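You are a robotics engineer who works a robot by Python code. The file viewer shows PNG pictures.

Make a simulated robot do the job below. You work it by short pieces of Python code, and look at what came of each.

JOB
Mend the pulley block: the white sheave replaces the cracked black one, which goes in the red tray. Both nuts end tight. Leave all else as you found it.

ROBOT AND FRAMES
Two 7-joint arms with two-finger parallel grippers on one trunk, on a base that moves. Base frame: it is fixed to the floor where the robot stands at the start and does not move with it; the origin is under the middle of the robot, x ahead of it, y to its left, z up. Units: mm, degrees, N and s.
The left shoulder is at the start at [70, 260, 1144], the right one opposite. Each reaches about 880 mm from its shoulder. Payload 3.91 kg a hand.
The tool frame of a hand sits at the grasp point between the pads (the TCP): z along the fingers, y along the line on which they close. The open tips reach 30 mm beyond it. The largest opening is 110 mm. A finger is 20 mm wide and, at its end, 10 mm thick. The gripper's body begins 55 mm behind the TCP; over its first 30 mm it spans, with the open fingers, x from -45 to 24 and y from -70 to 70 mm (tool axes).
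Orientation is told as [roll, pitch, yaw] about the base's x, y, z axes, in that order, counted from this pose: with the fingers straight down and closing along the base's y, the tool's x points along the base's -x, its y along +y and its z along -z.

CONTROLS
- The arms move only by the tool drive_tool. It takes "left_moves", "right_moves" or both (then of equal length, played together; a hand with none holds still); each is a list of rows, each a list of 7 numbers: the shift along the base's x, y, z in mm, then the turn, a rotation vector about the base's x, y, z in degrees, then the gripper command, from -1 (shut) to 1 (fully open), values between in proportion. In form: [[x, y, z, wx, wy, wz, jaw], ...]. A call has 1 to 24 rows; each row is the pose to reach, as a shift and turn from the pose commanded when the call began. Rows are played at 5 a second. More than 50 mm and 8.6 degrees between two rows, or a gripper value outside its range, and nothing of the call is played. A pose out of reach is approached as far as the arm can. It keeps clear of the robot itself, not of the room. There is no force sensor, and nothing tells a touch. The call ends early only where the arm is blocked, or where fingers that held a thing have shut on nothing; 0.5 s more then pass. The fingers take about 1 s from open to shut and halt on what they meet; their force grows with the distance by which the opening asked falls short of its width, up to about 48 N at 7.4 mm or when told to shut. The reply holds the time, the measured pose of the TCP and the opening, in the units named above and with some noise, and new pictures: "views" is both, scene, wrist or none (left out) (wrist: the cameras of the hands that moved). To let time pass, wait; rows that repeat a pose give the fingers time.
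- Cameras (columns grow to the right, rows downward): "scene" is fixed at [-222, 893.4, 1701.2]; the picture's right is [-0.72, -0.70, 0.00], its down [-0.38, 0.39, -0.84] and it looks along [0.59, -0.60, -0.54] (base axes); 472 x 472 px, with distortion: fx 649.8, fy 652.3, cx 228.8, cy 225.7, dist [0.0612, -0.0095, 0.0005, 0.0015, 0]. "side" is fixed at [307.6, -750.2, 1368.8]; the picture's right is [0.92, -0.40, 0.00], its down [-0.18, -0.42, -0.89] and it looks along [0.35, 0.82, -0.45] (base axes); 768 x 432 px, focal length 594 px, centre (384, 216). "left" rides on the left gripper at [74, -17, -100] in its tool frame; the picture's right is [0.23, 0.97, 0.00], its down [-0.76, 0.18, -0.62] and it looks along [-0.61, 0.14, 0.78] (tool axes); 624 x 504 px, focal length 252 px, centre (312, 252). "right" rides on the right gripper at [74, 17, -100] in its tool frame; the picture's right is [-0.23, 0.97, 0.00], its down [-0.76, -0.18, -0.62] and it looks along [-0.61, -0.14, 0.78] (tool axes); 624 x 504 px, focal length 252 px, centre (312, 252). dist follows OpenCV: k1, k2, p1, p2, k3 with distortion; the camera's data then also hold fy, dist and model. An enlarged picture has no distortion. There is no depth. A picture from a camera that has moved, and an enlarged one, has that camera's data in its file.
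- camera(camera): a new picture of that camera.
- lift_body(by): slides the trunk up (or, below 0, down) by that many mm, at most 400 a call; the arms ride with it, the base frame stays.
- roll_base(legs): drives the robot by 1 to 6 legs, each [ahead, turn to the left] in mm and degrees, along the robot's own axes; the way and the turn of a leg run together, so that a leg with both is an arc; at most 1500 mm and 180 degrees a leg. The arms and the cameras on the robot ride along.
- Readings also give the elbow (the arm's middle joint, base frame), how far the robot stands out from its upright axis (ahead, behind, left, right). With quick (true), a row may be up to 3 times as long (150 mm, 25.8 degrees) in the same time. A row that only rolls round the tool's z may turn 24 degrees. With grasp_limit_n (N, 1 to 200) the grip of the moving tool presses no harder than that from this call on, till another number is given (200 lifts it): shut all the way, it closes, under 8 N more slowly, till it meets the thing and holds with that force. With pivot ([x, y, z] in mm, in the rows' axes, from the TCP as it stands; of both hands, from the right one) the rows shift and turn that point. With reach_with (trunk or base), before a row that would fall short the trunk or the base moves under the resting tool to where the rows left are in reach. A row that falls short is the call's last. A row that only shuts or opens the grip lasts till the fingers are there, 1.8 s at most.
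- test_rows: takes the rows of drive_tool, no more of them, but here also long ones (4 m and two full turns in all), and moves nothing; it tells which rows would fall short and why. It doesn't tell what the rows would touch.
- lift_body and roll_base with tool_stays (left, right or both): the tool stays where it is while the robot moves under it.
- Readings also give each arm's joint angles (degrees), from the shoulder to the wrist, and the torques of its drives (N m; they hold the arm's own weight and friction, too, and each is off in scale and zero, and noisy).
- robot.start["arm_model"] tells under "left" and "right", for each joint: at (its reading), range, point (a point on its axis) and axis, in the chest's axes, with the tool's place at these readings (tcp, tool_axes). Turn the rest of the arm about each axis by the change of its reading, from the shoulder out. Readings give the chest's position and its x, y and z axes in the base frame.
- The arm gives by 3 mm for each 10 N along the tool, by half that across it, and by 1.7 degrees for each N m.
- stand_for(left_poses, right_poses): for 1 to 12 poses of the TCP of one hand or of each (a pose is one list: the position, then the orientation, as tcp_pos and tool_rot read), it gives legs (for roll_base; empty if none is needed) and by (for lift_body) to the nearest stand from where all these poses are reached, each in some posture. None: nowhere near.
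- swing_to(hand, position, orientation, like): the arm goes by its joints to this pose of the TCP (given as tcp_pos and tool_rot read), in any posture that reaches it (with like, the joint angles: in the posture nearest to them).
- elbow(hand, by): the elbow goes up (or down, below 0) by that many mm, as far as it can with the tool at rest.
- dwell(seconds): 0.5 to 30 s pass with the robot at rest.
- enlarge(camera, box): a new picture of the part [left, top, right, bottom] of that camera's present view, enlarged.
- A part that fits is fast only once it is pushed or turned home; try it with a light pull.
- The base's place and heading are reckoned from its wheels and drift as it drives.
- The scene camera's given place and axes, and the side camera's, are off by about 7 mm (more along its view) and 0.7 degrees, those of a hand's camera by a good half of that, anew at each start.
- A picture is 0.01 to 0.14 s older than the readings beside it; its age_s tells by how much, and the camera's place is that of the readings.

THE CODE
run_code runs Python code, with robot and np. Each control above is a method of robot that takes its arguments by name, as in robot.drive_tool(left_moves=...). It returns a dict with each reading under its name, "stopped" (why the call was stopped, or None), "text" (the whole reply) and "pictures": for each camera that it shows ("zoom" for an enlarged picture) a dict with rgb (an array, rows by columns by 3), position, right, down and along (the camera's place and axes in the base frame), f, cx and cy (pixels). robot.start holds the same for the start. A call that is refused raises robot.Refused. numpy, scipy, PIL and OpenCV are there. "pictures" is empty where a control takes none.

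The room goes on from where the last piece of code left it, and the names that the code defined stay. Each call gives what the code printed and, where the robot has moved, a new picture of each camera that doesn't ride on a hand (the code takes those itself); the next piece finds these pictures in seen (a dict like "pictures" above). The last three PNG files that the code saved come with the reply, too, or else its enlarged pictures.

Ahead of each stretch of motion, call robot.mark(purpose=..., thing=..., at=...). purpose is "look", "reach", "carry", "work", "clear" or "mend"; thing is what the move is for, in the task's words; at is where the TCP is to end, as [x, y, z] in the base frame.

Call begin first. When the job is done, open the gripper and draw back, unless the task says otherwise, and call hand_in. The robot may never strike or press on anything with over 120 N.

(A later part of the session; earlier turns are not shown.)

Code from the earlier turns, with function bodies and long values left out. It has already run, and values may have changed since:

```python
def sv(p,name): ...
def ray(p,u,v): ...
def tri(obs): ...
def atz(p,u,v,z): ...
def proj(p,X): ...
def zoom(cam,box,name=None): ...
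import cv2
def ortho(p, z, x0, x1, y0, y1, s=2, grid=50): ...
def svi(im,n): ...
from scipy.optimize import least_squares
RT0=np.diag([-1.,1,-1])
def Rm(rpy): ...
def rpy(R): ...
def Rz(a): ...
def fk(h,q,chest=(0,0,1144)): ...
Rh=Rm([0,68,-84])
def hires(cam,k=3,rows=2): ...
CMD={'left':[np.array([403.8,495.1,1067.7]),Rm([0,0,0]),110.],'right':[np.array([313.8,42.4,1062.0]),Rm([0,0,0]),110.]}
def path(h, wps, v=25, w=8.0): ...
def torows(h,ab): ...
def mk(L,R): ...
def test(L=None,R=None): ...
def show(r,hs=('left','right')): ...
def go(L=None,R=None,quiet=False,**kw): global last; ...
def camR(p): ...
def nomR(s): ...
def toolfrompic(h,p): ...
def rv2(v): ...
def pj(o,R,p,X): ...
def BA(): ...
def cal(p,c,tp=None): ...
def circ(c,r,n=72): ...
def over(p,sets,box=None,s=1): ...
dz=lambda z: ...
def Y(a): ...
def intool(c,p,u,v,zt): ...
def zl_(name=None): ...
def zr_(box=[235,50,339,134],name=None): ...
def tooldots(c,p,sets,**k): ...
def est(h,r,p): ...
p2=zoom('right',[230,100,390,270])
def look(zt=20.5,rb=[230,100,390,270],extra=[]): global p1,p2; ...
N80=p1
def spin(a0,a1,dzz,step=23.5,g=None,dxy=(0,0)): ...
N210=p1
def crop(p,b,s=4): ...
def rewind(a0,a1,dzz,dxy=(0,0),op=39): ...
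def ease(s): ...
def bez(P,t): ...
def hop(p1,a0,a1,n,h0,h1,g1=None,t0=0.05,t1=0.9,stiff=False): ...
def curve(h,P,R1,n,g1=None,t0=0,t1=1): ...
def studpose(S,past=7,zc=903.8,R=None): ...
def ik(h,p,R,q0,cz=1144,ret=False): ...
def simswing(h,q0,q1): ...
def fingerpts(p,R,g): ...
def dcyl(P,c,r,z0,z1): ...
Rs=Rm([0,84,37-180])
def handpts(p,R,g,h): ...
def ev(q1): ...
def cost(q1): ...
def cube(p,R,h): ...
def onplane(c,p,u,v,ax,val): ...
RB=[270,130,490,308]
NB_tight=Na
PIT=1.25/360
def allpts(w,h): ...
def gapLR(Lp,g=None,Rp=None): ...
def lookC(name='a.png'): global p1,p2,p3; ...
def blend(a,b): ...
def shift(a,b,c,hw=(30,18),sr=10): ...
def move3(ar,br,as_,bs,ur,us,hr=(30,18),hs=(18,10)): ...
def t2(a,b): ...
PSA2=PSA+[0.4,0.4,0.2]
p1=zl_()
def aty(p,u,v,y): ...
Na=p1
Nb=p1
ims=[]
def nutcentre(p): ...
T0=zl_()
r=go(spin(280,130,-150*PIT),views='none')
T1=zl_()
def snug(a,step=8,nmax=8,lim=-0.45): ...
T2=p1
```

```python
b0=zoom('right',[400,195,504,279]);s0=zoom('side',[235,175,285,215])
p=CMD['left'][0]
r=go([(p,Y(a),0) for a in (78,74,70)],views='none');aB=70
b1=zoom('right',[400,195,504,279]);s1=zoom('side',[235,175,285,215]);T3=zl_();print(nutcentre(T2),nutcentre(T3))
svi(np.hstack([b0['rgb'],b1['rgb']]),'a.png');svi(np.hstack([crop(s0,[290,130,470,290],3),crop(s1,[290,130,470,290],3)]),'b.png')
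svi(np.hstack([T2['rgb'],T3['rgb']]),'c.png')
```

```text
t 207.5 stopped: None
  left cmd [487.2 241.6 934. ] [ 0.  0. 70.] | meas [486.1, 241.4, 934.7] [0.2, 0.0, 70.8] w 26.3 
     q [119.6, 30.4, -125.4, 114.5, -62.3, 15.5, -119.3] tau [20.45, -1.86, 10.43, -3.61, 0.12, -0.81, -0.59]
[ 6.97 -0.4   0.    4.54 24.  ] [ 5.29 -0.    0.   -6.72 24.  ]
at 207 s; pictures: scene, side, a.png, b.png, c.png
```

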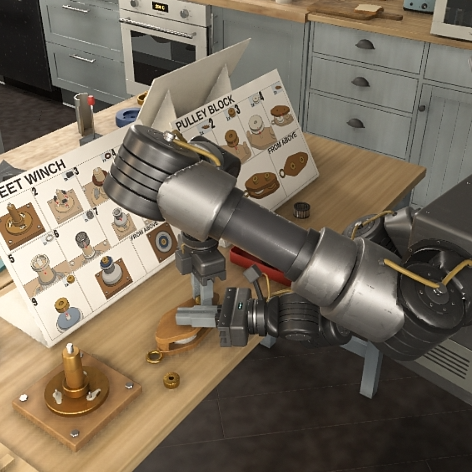

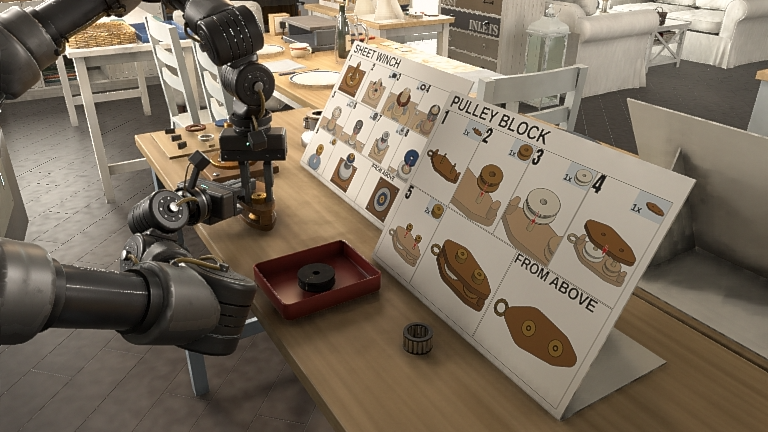

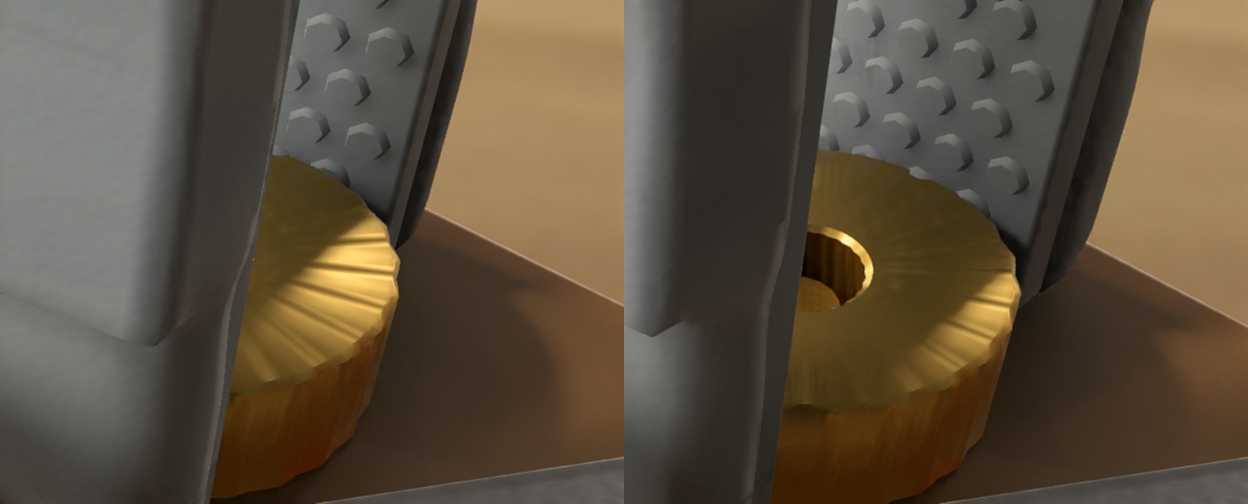

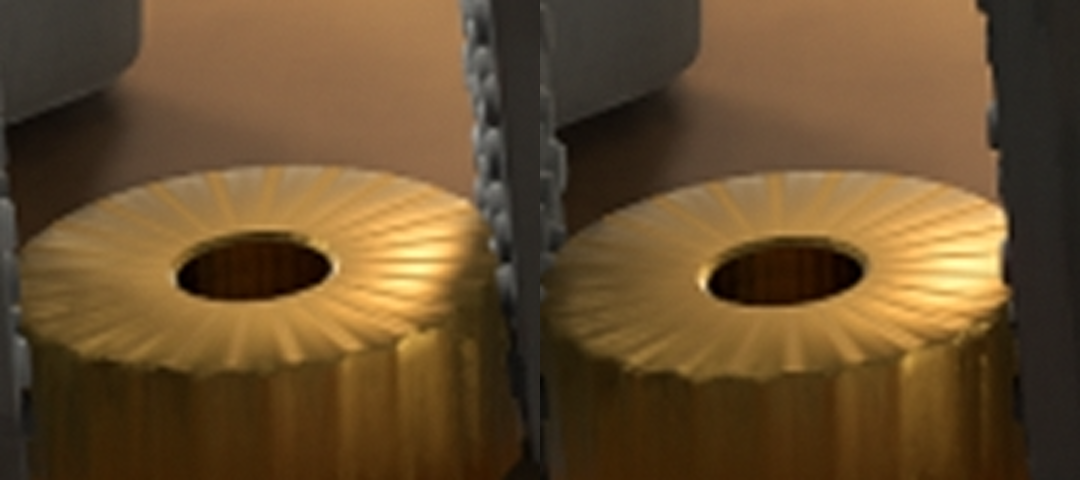

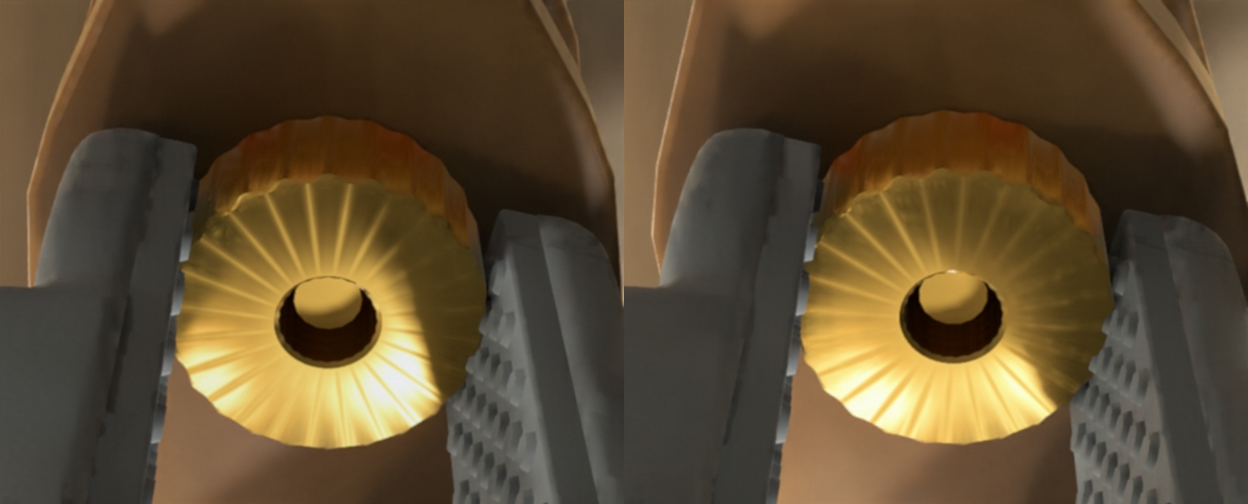

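```python
show(r,['right'])
HL10=hires('left');E=est('left',r,HL10);cL=cal(HL10,'left',E)
p=zoom('right',[268,185,372,269]);q=zoom('side',[205,160,325,245])
svi(np.hstack([p['rgb'][:432],q['rgb']]),'a.png');svi(ortho(cL,902.5,430,540,190,380,5,10),'b.png')
def ortool(p,zt=32.3):
    pc=cal(p,'left',(np.zeros(3),RT0));return ortho(pc,-zt,-30,10,-35,35,12,10)
svi(np.vstack([ortool(T2),ortool(T3)]),'c.png')
```

```text
t 207.5 stopped: None
  right cmd [460.2 288.2 915.3] [   0.   84. -143.] | meas [461.7, 288.2, 915.2] [0.0, 84.0, -143.1] w 6.4 
     q [54.4, -19.3, -107.4, 83.2, 56.6, -56.7, -145.6] tau [15.42, -11.31, 5.5, 4.9, 0.52, 0.83, -0.03]
at 207 s; pictures: a.png, b.png, c.png
```

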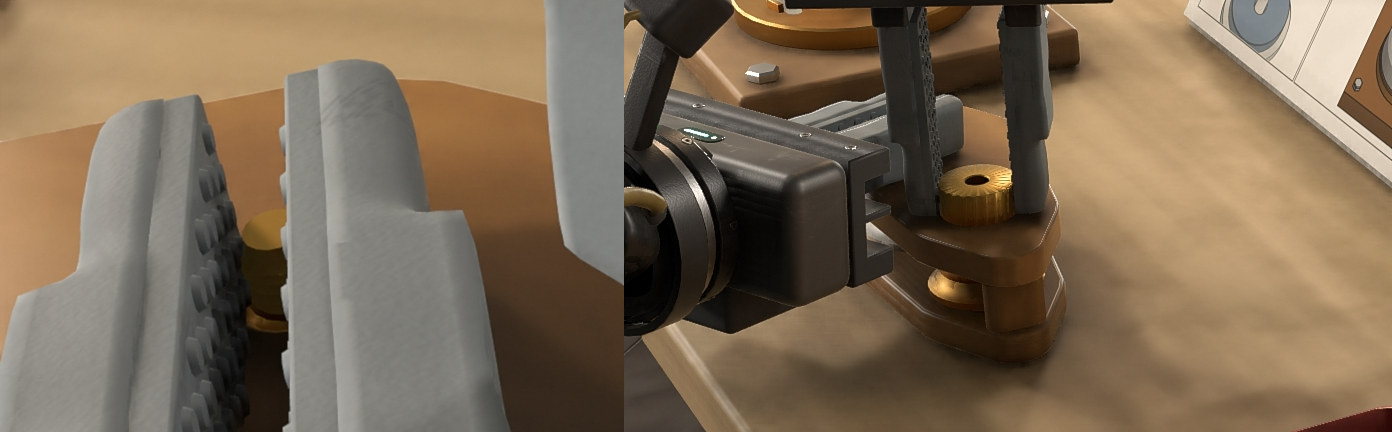

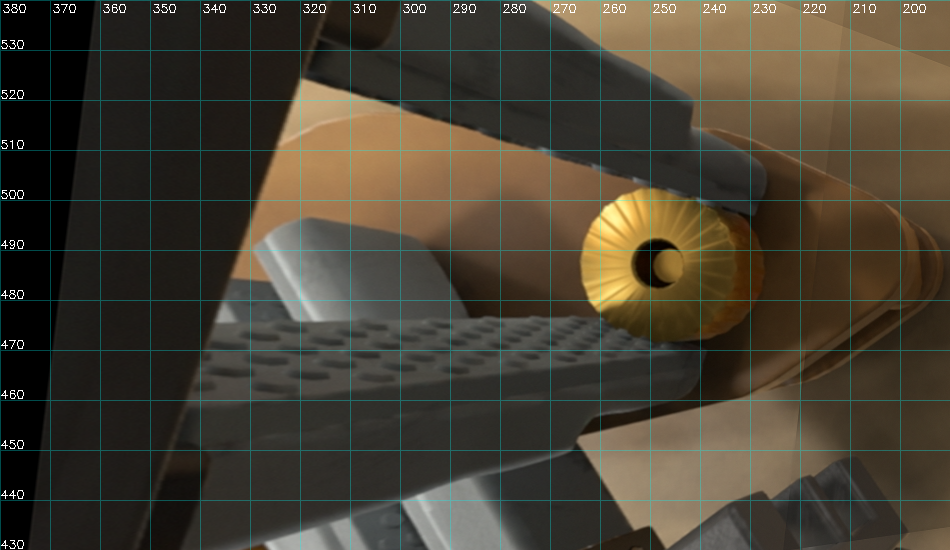

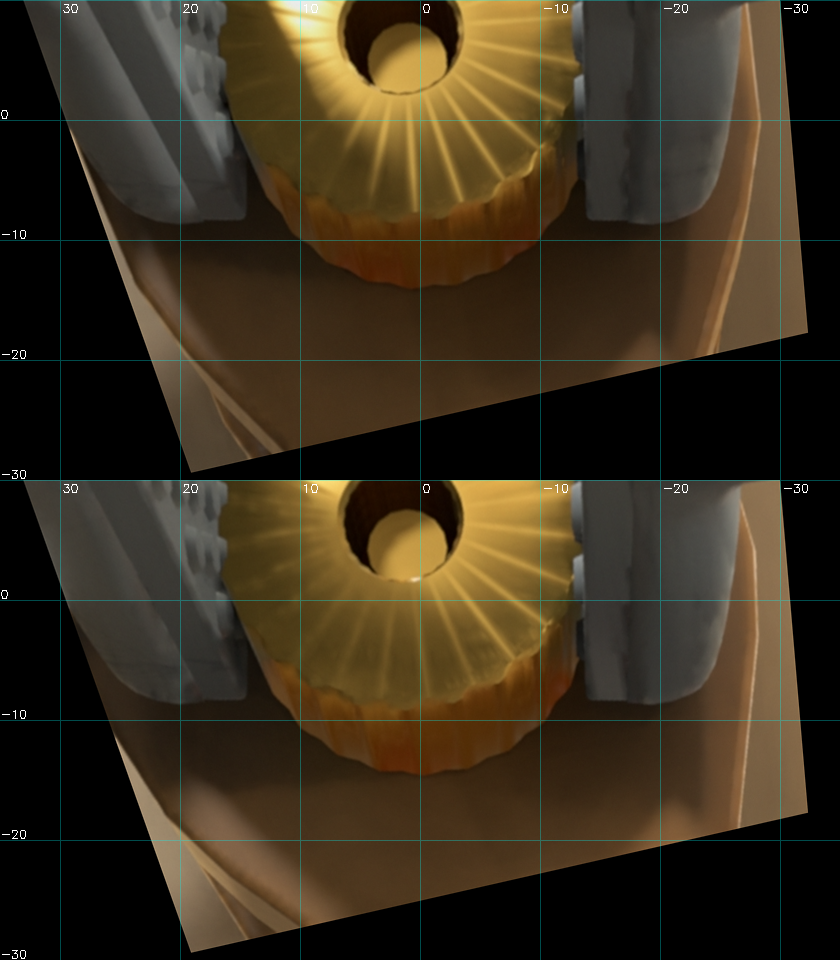

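```python
robot.mark(purpose='clear',thing='second nut',at=list(map(float,CMD['left'][0])))
r=go([(CMD['left'][0],Y(70),35)],views='none');show(r,['right'])
T4=zl_();print(nutcentre(T3),nutcentre(T4))
def depth(p,dbg=False):
    # sub-pixel edges of the stud's top and of the bore's rim on their dark sides; returns stud depth below the nut's top
    g=cv2.GaussianBlur(p['rgb'][...,1].astype(np.float32),(0,0),0.5);pc=cal(p,'left',(np.zeros(3),np.eye(3)))
    nc=nutcentre(p);c=np.array(nc[1:3]);out=[]
    o=pc['position'];e=(o[:2]-c);e/=np.linalg.norm(e);a0=np.arctan2(-e[1],-e[0])
    for z,r0,sg in ((20.5,4.3,1),(24.5,3.0,-1)):
        cc=c.copy()
        for it in range(3):
            a=a0+np.radians(np.arange(-67.5,67.5,1.5));rr=r0+np.linspace(-.9,.9,73)
            X=np.stack([cc[0]+rr[None]*np.cos(a)[:,None],cc[1]+rr[None]*np.sin(a)[:,None],np.full((len(a),73),z)],-1);uv=proj(pc,X).astype(np.float32)-.5
            s=cv2.remap(g,uv[...,0],uv[...,1],cv2.INTER_CUBIC)[:,::sg];r_=rr[::sg];re=[]
            for row in s:
                d=np.gradient(row);lo_=row[:20].min();i0=int(np.argmax(row>lo_+14));i=i0+int(np.argmax(d[i0:i0+8]));w=np.clip(d[max(i-5,0):i+6],0,None)**2;re.append((w*r_[max(i-5,0):i+6]).sum()/max(w.sum(),1e-6))
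            re=np.array(re);f=least_squares(lambda x:x[0]*np.cos(a)+x[1]*np.sin(a)-(re-r0),[0,0],loss='soft_l1',f_scale=.1);cc=cc+f.x
        out.append(cc)
    d=out[1]-out[0];k=np.linalg.norm(o[:2]-out[0])/(24.5-o[2])
    return round(4+(d@e)/k,3),round(float(e[0]*d[1]-e[1]*d[0]),3),out[0].round(2)
for n,p in (('orig tight',NB_tight),('A +25deg',N80),('A +155',N210),('T0 1262',T0),('T1 1412',T1),('T2 1450',T2),('T3 1455',T3),('T4 released',T4)):print(n,depth(p))
svi(np.vstack([ortool(T3),ortool(T4)]),'c.png');svi(np.hstack([crop(N,[260,260,390,400]) for N in (T3,T4,NB_tight)]),'b.png')
```

```text
t 208.4 stopped: None
  left cmd [487.2 241.6 934. ] [ 0.  0. 70.] | meas [487.7, 241.1, 933.6] [0.2, 0.1, 70.2] w 35.1 
     q [119.5, 30.3, -125.4, 114.3, -62.3, 15.6, -120.0] tau [19.93, -2.05, 9.49, -1.94, -0.09, 0.06, -0.11]
t 208.4 stopped: None
  right cmd [460.2 288.2 915.3] [   0.   84. -143.] | meas [460.9, 287.7, 915.8] [-0.2, 83.9, -143.2] w 6.4 
     q [54.4, -19.3, -107.4, 83.3, 56.5, -56.6, -145.5] tau [15.48, -10.16, 5.72, 4.44, 0.6, 0.7, -0.08]
[ 5.29 -0.    0.   -6.72 24.  ] [ 1.96 -1.    0.6   2.07 17.  ]
orig tight (np.float64(3.379), 0.015, array([ 0.26, -0.07]))
A +25deg (np.float64(3.66), -0.015, array([-1.25,  0.04]))
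A +155 (np.float64(4.17), 0.002, array([-1.24,  0.03]))
T0 1262 (np.float64(4.086), 0.01, array([-0.26,  0.  ]))
T1 1412 (np.float64(3.551), 0.015, array([-0.28, -0.  ]))
T2 1450 (np.float64(3.408), -0.004, array([0.01, 0.04]))
T3 1455 (np.float64(3.382), -0.014, array([0.56, 0.04]))
T4 released (np.float64(3.413), -0.003, array([0.22, 1.79]))
at 208 s; pictures: scene, side, c.png, b.png
```

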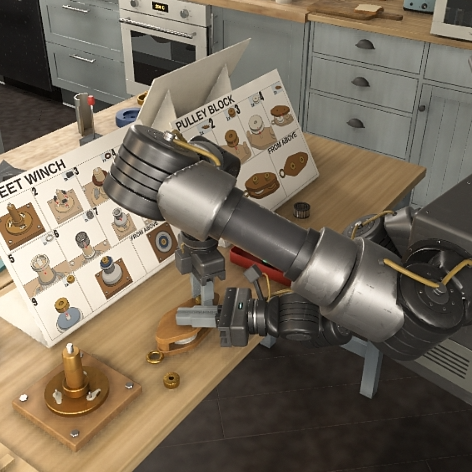

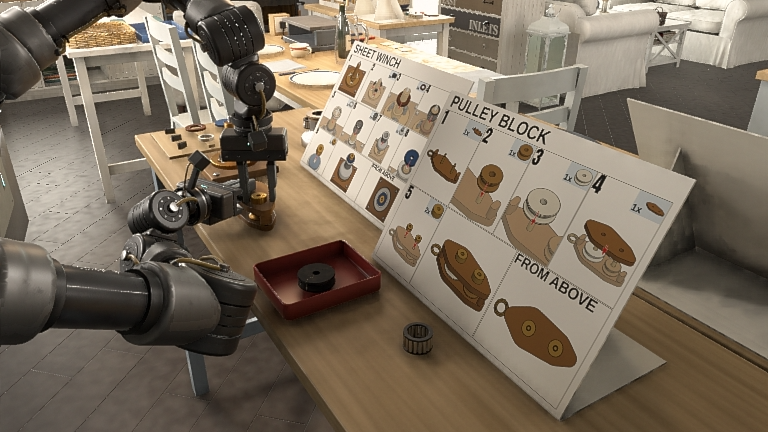

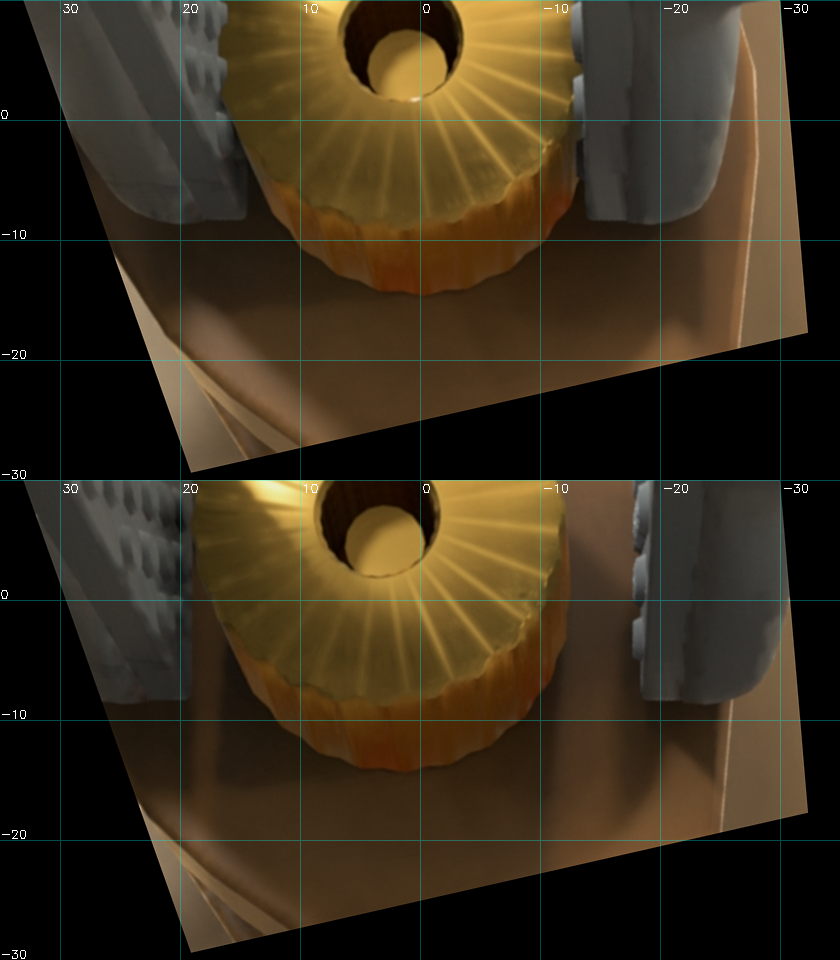

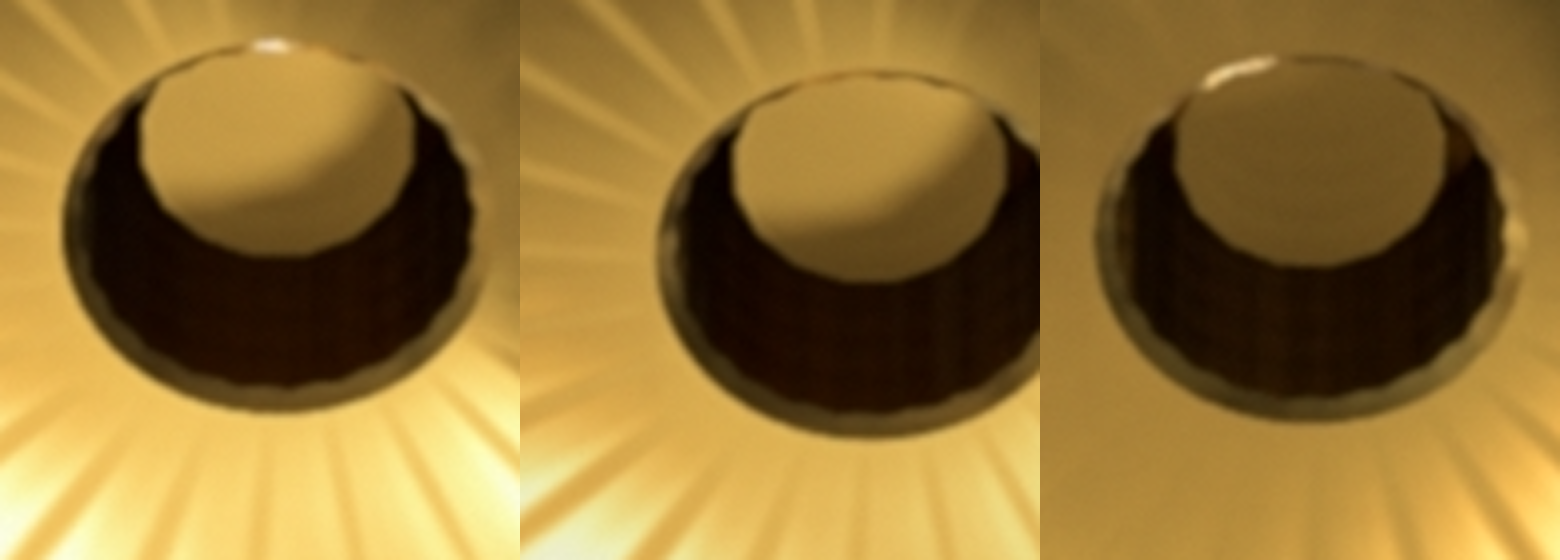

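```python
B2=np.array([487.0,240.7,914.5]);U2=Rz(6.3)@np.array([0,1.,0]);A2=B2+62*U2
PF=B2+U2*(12-27.4);PF[2]=904.2
NAg=np.array([410.0,389.6,891.6]);p0=CMD['left'][0]
n=22
Lp=[(bez([p0,p0+dz(90),p0+[0,30,130],NAg+[20,0,190],NAg+dz(80),NAg+dz(17)],ease(i/n)),Y(70+155*np.clip((i-2)/19,0,1)),35+9*np.clip((i-4)/8,0,1)) for i in range(1,n+1)]
Rc=curve('right',[PSA2+[-10,-8,45],PF+[0,-15,75],PF+[0,-8,40],PF],Rh,16,t0=.12,t1=.72)
Rp=[(PSA2,Rs,0)]*3+[(PSA2,Rs,18)]*3+[(a,b,18+58*np.clip((i-3)/7,0,1)) for i,(a,b,c) in enumerate(Rc)]
from matplotlib.path import Path as MPath
def dblock(P):
    s=(P-B2)@U2;l=np.abs((P-B2)@np.array([U2[1],-U2[0],0]));hw=np.interp(s,[-43,-37,-6,58,70,114,120],[0,10,27,36.5,36,11,0],left=-20,right=-20)
    a=l-hw;b=P[:,2]-902.5
    return np.min(np.where((a<0)&(b<0),np.maximum(a,b),np.hypot(np.maximum(a,0),np.maximum(b,0))))
print(gapLR(Lp,None,Rp));print([round(dcyl(fingerpts(*w),B2,14,902,914.5)) for w in Rp]);print([round(dblock(fingerpts(*w)),1) for w in Rp])
print([round(dcyl(allpts(w,'left'),np.array([492,522]),15,860,983)) for w in Lp],[round(dblock(fingerpts(*w))) for w in Lp]);print(test(Lp,Rp))
```

```text
Traceback (most recent call last):
  File "code77", line 8, in <module>
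    from matplotlib.path import Path as MPath
ModuleNotFoundError: No module named 'matplotlib'
at 208 s; pictures: none, as the robot has not moved
```

```python
def dblock(P):
    s=(P-B2)@U2;l=np.abs((P-B2)@np.array([U2[1],-U2[0],0]));hw=np.interp(s,[-43,-37,-6,58,70,114,120],[0,10,27,36.5,36,11,0],left=-20,right=-20)
    a=l-hw;b=P[:,2]-902.5
    return np.min(np.where((a<0)&(b<0),np.maximum(a,b),np.hypot(np.maximum(a,0),np.maximum(b,0))))
print(gapLR(Lp,None,Rp));print([round(dcyl(fingerpts(*w),B2,14,902,914.5)) for w in Rp]);print([round(float(dblock(fingerpts(*w))),1) for w in Rp])
print([round(dcyl(allpts(w,'left'),np.array([492,522]),15,860,983)) for w in Lp],[round(dblock(fingerpts(*w))) for w in Lp]);print(test(Lp,Rp))
```

```text
[7, 6, 14, 23, 31, 43, 49, 53, 54, 53, 50, 51, 52, 61, 74, 88, 99, 103, 104, 101, 100, 97]
[24, 24, 24, 15, 15, 15, 14, 12, 14, 19, 25, 28, 29, 28, 27, 25, 24, 23, 23, 24, 24, 24]
[-0.3, -0.3, -0.3, -0.3, -0.3, -0.3, 6.2, 13.6, 20.5, 26.9, 32.1, 35.5, 36.6, 35.4, 31.9, 26.5, 21.3, 13.6, 9.1, 9.0, 8.4, 7.5]
[219, 221, 224, 228, 227, 223, 217, 202, 186, 169, 154, 139, 129, 119, 110, 98, 92, 91, 75, 65, 59, 54] [13, 26, 39, 53, 67, 80, 91, 99, 105, 108, 107, 103, 96, 86, 75, 63, 56, 62, 58, 51, 46, 45]
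every row is in reach
at 208 s; pictures: scene, side
```

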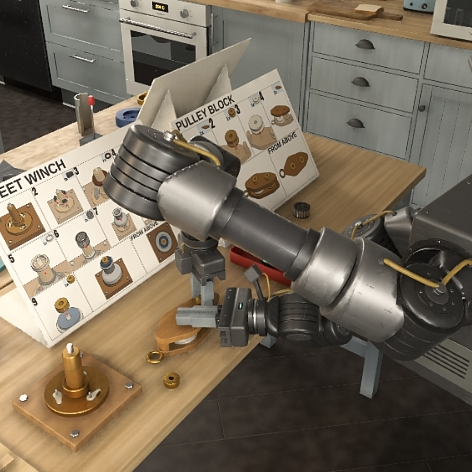

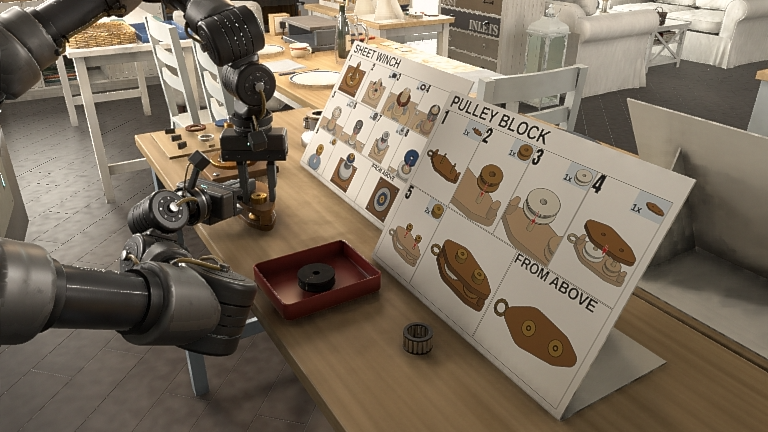

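```python
Rp[3:6]=[(PSA2+dz(z),Rs,18) for z in (0.3,1.0,2.5)]
robot.mark(purpose='reach',thing='first nut',at=list(map(float,NAg)))
r=go(Lp,Rp,views='none')
p1=zl_();HR11=hires('right');Er=est('right',r,HR11);cR=cal(HR11,'right',Er);print(Er[0],est('left',r,p1)[0])
svi(tooldots('left',p1,[circ([0,0,37],14,36),circ([0,0,37],4.5,16)]),'a.png');svi(over(cR,[circ(B2,14,36),circ(A2-dz(4),3,12)]),'b.png')
svi(ortho(cR,902.5,435,540,190,330,6,10),'c.png')
```

```text
t 213.3 stopped: None
  left cmd [410.  389.6 908.6] [   0.    0. -135.] | meas [410.1, 390.6, 908.5] [0.0, -0.1, -134.8] w 44.2 
     q [122.7, 57.2, -130.2, 126.3, -70.5, 6.9, 19.4] tau [15.01, -4.76, 9.41, -0.15, -0.12, -0.01, -0.17]
  right cmd [488.7 225.4 904.2] [ -0.  68. -84.] | meas [488.3, 224.2, 905.5] [0.5, 67.9, -83.7] w 75.6 
     q [69.2, 1.8, -83.6, 80.8, -29.3, 7.1, -116.8] tau [23.38, -4.27, 8.42, 2.72, 1.88, 0.42, -0.12]
[487.94268161 222.91939982 904.66207431] [409.91787812 390.42923875 908.44669695]
at 213 s; pictures: scene, side, a.png, b.png, c.png
```

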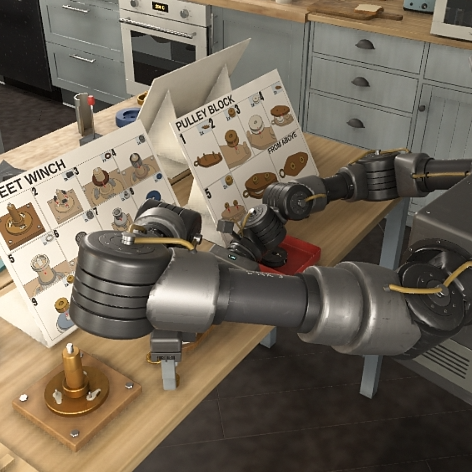

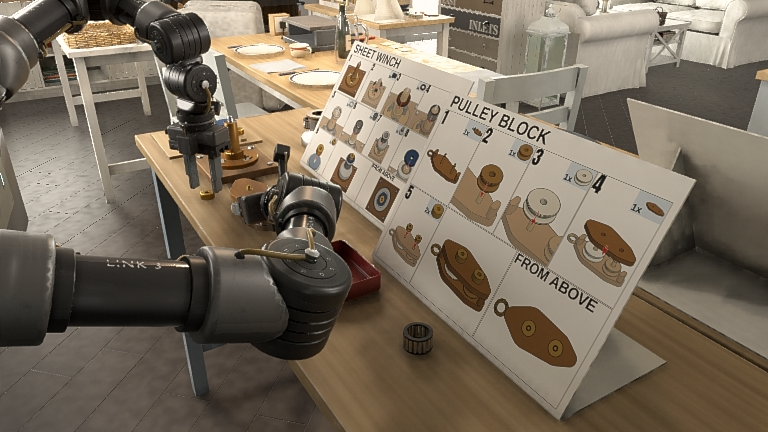

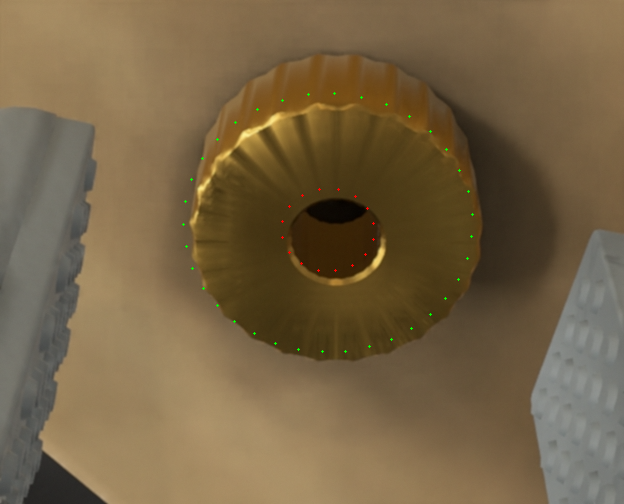

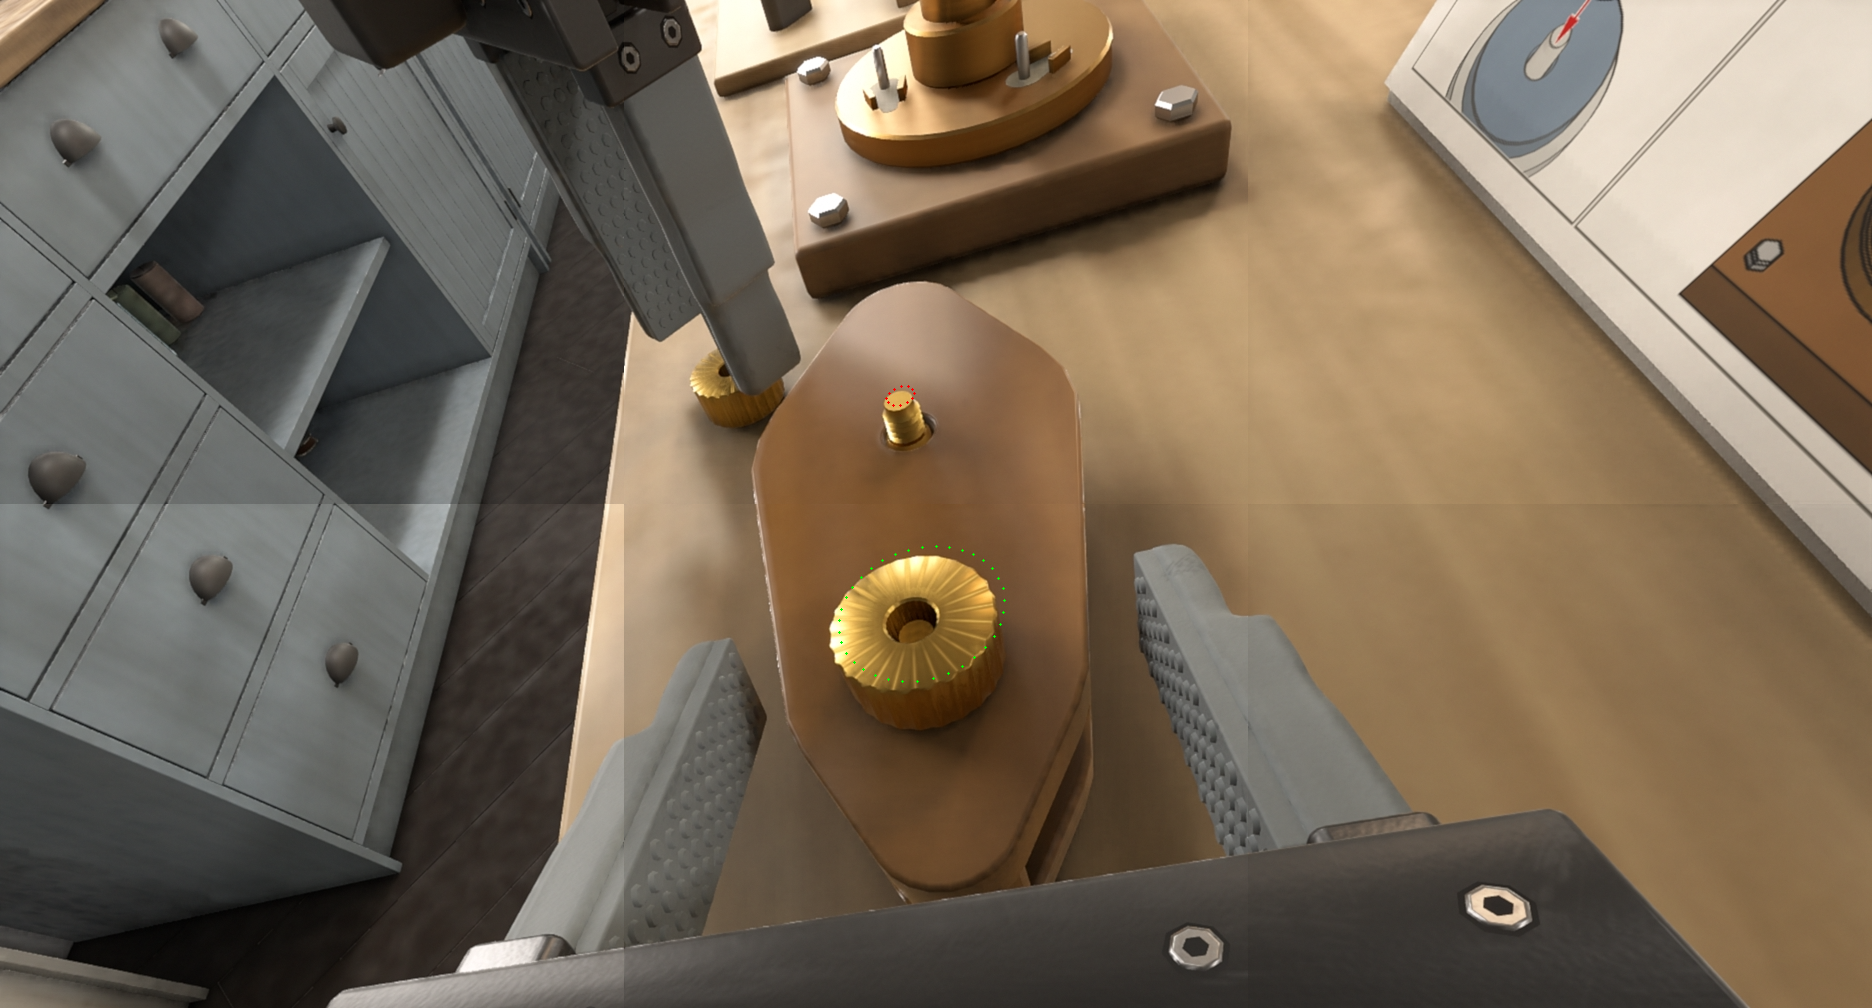

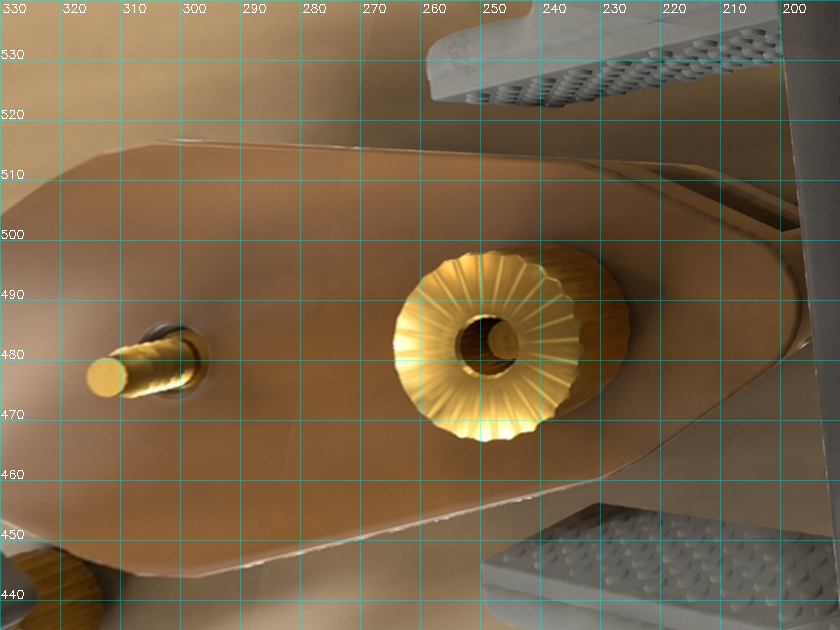

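```python
o=intool('left',p1,336.5,241,36.4);print(o)
p0,R_,_=CMD['left'];pg=p0+R_@np.array([o[0],o[1],0])+dz(-16.6);PF2=PF+[-0.6,0,0]
r=go([(p0+(pg-p0)*s,R_,g) for s,g in ((.2,44),(.55,41),(.85,38),(1,36))]+[(pg,R_,0)],[(PF2,Rh,g) for g in (72,68,64.5,60.5,60.5)],views='none',grasp_limit_n=35)
assert 24<r['left_grip_width']<29
robot.mark(purpose='carry',thing='first nut',at=[480.2,302.5,939.5])
pS=np.array([480.3,302.8,947.0])
n=19
Lp=[(bez([pg,pg+dz(125),[470,315,985],pS+dz(20),pS],ease(i/n)),Y(225+133*np.clip((i-1)/16,0,1)),0) for i in range(1,n+1)]
cl=[round(dblock(np.vstack([fingerpts(w[0],w[1],27),circ(w[0]-dz(32.5),14,24)]))) for w in Lp];print(cl,gapLR(Lp,27),test(Lp));assert min(cl)>9
r=go(Lp,views='none')
RA=[240,75,370,180]
i1=look(rb=RA);q=zoom('side',[215,150,295,220]);sv(q,'c.png');svi(np.hstack([i1[:,:624],p2['rgb']]),'a.png');print(est('left',r,p1)[0],nutcentre(p1))
```

```text
[-0.60296371  0.97304035 36.4       ]
t 215.7 stopped: None
  left cmd [410.3 388.5 892. ] [   0.    0. -135.] | meas [409.5, 388.4, 891.0] [0.0, -0.3, -134.8] w 26.6 
     q [120.0, 56.9, -130.3, 125.5, -69.1, 4.9, 19.0] tau [14.86, -4.85, 9.54, -0.38, -0.11, -0.1, -0.13]
  right cmd [488.1 225.4 904.2] [ -0.  68. -84.] | meas [488.4, 225.1, 905.8] [0.1, 68.0, -84.1] w 60.5 
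     q [69.1, 1.7, -83.6, 80.8, -29.2, 7.0, -116.7] tau [22.87, -4.37, 8.25, 3.49, 1.63, 0.62, -0.11]
[52, 52, 52, 51, 53, 42, 45, 45, 46, 44, 41, 38, 33, 29, 25, 21, 17, 14, 12] [94, 106, 111, 110, 108, 107, 104, 95, 83, 73, 63, 55, 49, 45, 41, 37, 34, 33, 31] every row is in reach
t 220.0 stopped: None
  left cmd [480.3 302.8 947. ] [ 0.  0. -2.] | meas [481.1, 303.3, 947.3] [-0.3, -0.1, -2.0] w 26.6 
     q [118.4, 41.5, -119.6, 115.3, -71.7, 14.7, 158.8] tau [18.65, -2.54, 10.01, -2.02, 0.05, -0.02, -0.15]
[480.70896884 303.2659833  947.73540194] [ 5.92 -0.    0.2  -1.31 24.  ]
at 220 s; pictures: scene, side, c.png, a.png
```

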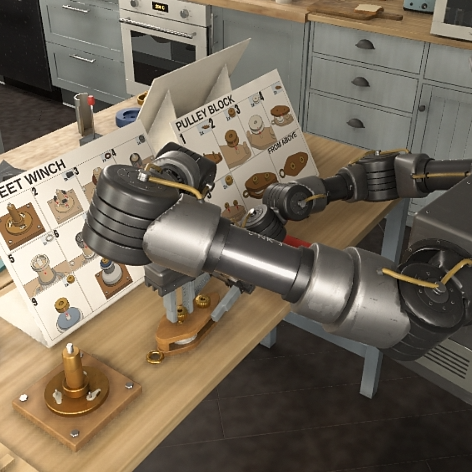

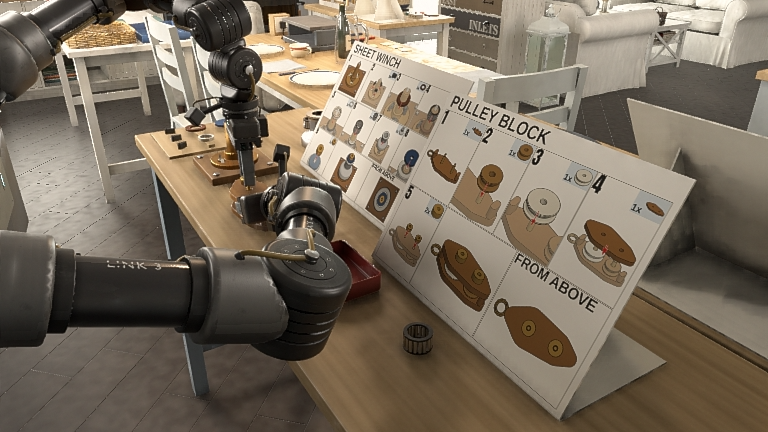

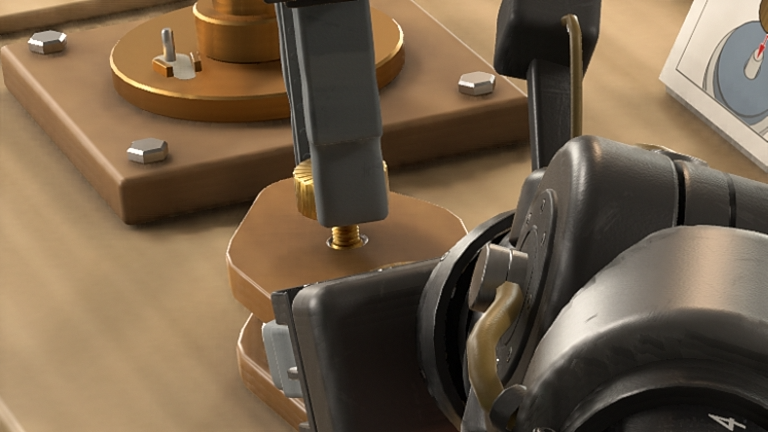

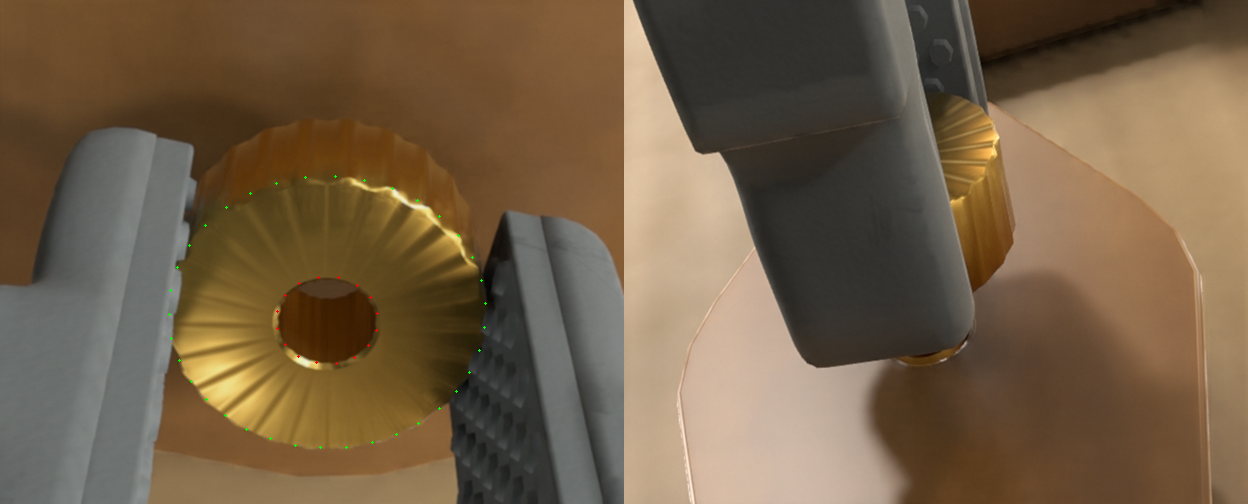

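```python
cq=cal(q,'side');print('side nut',aty(cq,340.5,178,302.5),'stud',aty(cq,345.5,232,302.5))
HL12=hires('left');cL=cal(HL12,'left',(np.array([0,0,947.3]),Y(358)))
svi(ortho(cL,914.5,-40,40,-90,50,6,10),'b.png')
zc_=cal(zoom('scene',[145,280,224,359]),'scene')
svi(over(zc_,[circ(B2,14,24),circ(A2+dz(12.5),14,24),circ(A2-dz(12),5.8,12)],[100,60,420,330],3),'a.png')
svi(over(HL12,[],[0,300,1500,1000]),'c.png')
```

```text
side nut [480.15 302.5  923.66] stud [479.85 302.5  905.55]
at 220 s; pictures: b.png, a.png, c.png
```

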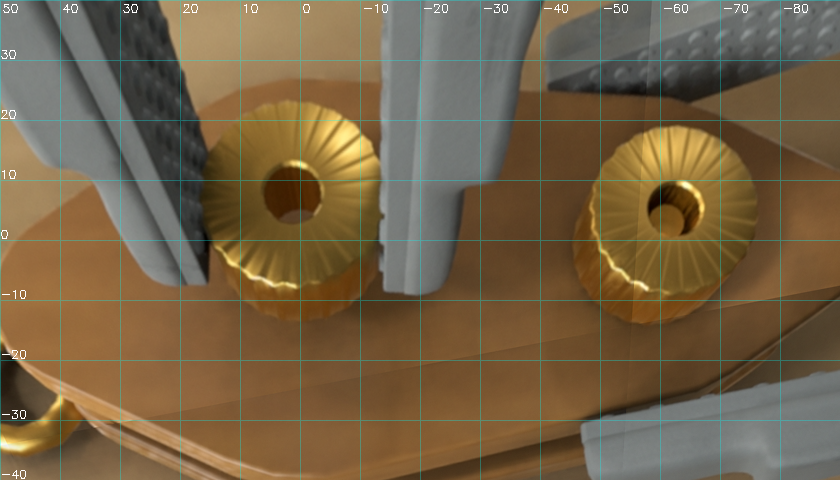

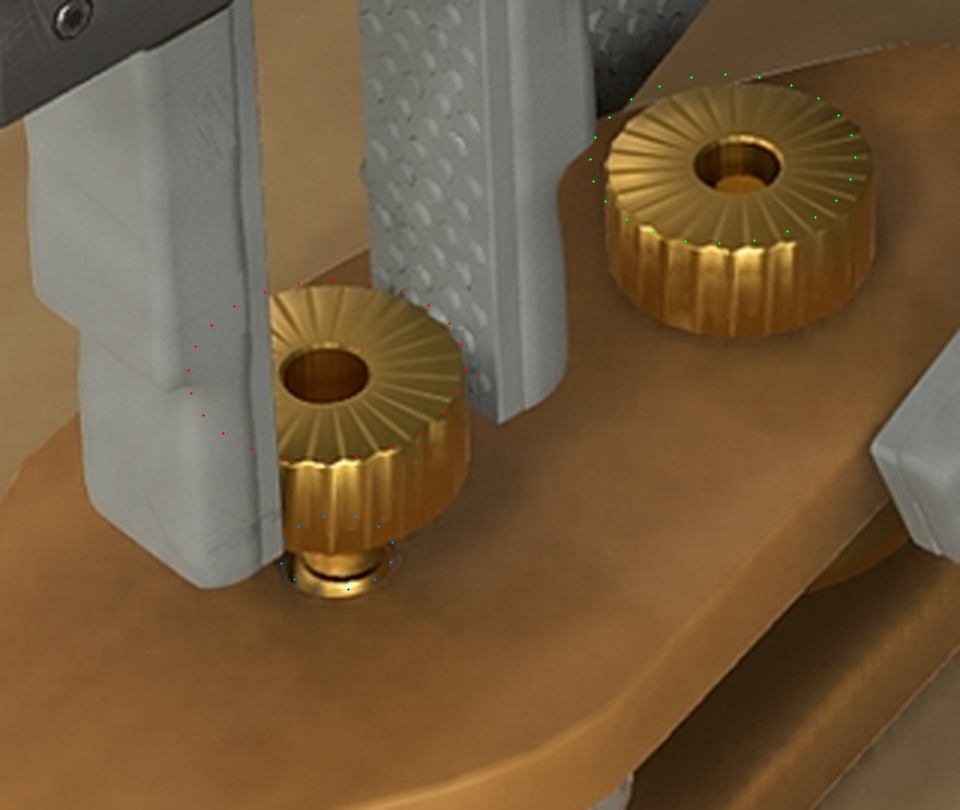

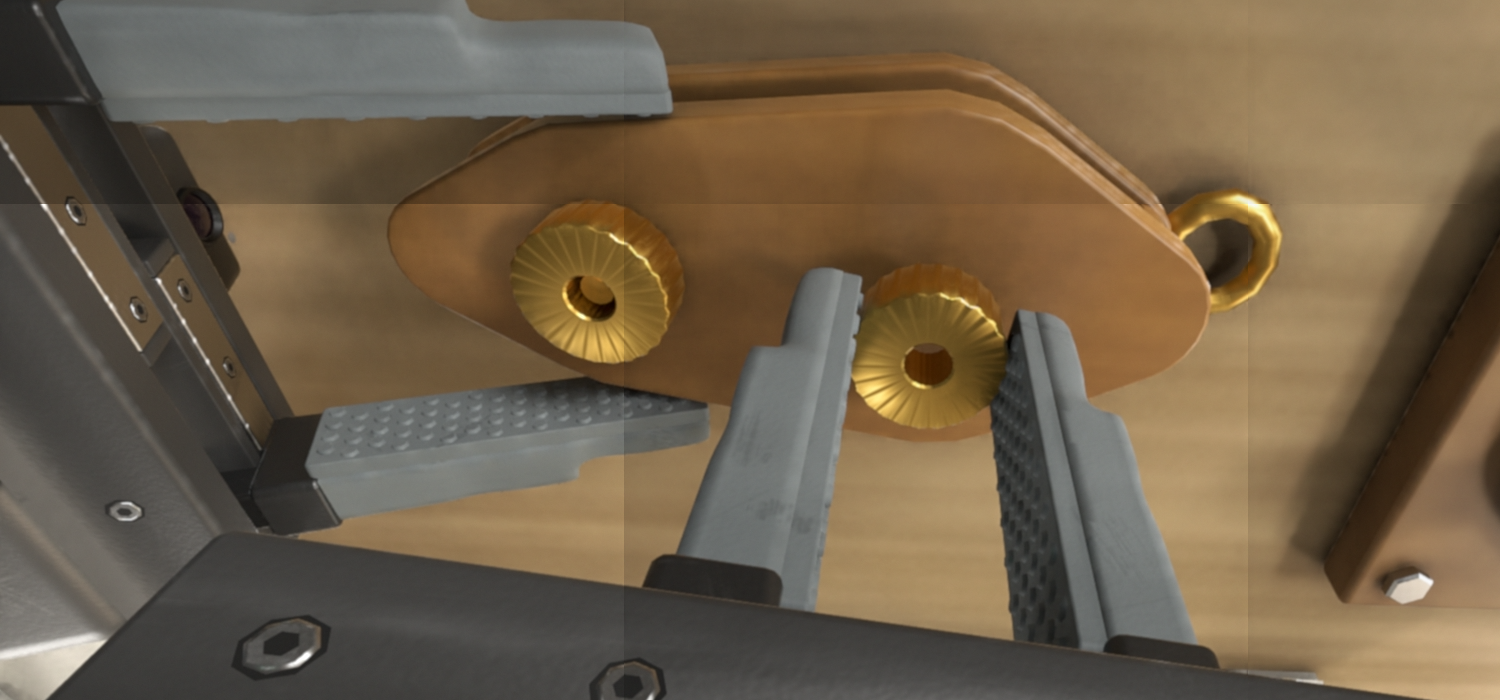

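```python
pS2=pS+[-0.3,-0.5,-9.0]
r=go([(pS2+dz(z),Y(358),0) for z in (7,4.5,2,0)],views='none')
RA=[225,100,400,250]
i0=look(rb=RA);Na=p1
assert r['left_tcp_pos'][2]<942.5
robot.mark(purpose='work',thing='first nut',at=[480,302.4,934.5])
r=go(spin(358,38,-320*PIT),views='none');show(r,['right'])
i1=look(rb=RA);Nb=p1
svi(np.vstack([i0,i1]),'a.png');svi(np.hstack([crop(N,[260,260,390,400]) for N in (Na,Nb)]),'b.png')
```

```text
t 221.0 stopped: None
  left cmd [480.  302.3 938. ] [ 0.  0. -2.] | meas [480.1, 303.3, 939.9] [-0.3, -0.1, -2.0] w 26.6 
     q [117.4, 41.3, -119.7, 115.3, -71.3, 13.8, 158.9] tau [17.62, -2.57, 9.78, -1.19, 0.3, -0.16, -0.09]
t 224.3 stopped: None
  left cmd [480.  302.3 936.9] [ 0.  0. 38.] | meas [479.7, 303.2, 938.8] [0.2, -0.1, 37.6] w 26.5 
     q [121.1, 39.4, -126.2, 115.7, -66.2, 14.7, -160.6] tau [17.36, -2.53, 8.16, -1.24, -0.52, 0.09, -0.21]
t 224.3 stopped: None
  right cmd [488.1 225.4 904.2] [ -0.  68. -84.] | meas [488.2, 224.8, 906.0] [0.1, 68.0, -84.1] w 60.5 
     q [69.2, 1.7, -83.5, 80.9, -29.3, 7.0, -116.6] tau [23.18, -3.65, 8.47, 3.21, 1.73, 0.58, -0.14]
at 224 s; pictures: scene, side, a.png, b.png
```

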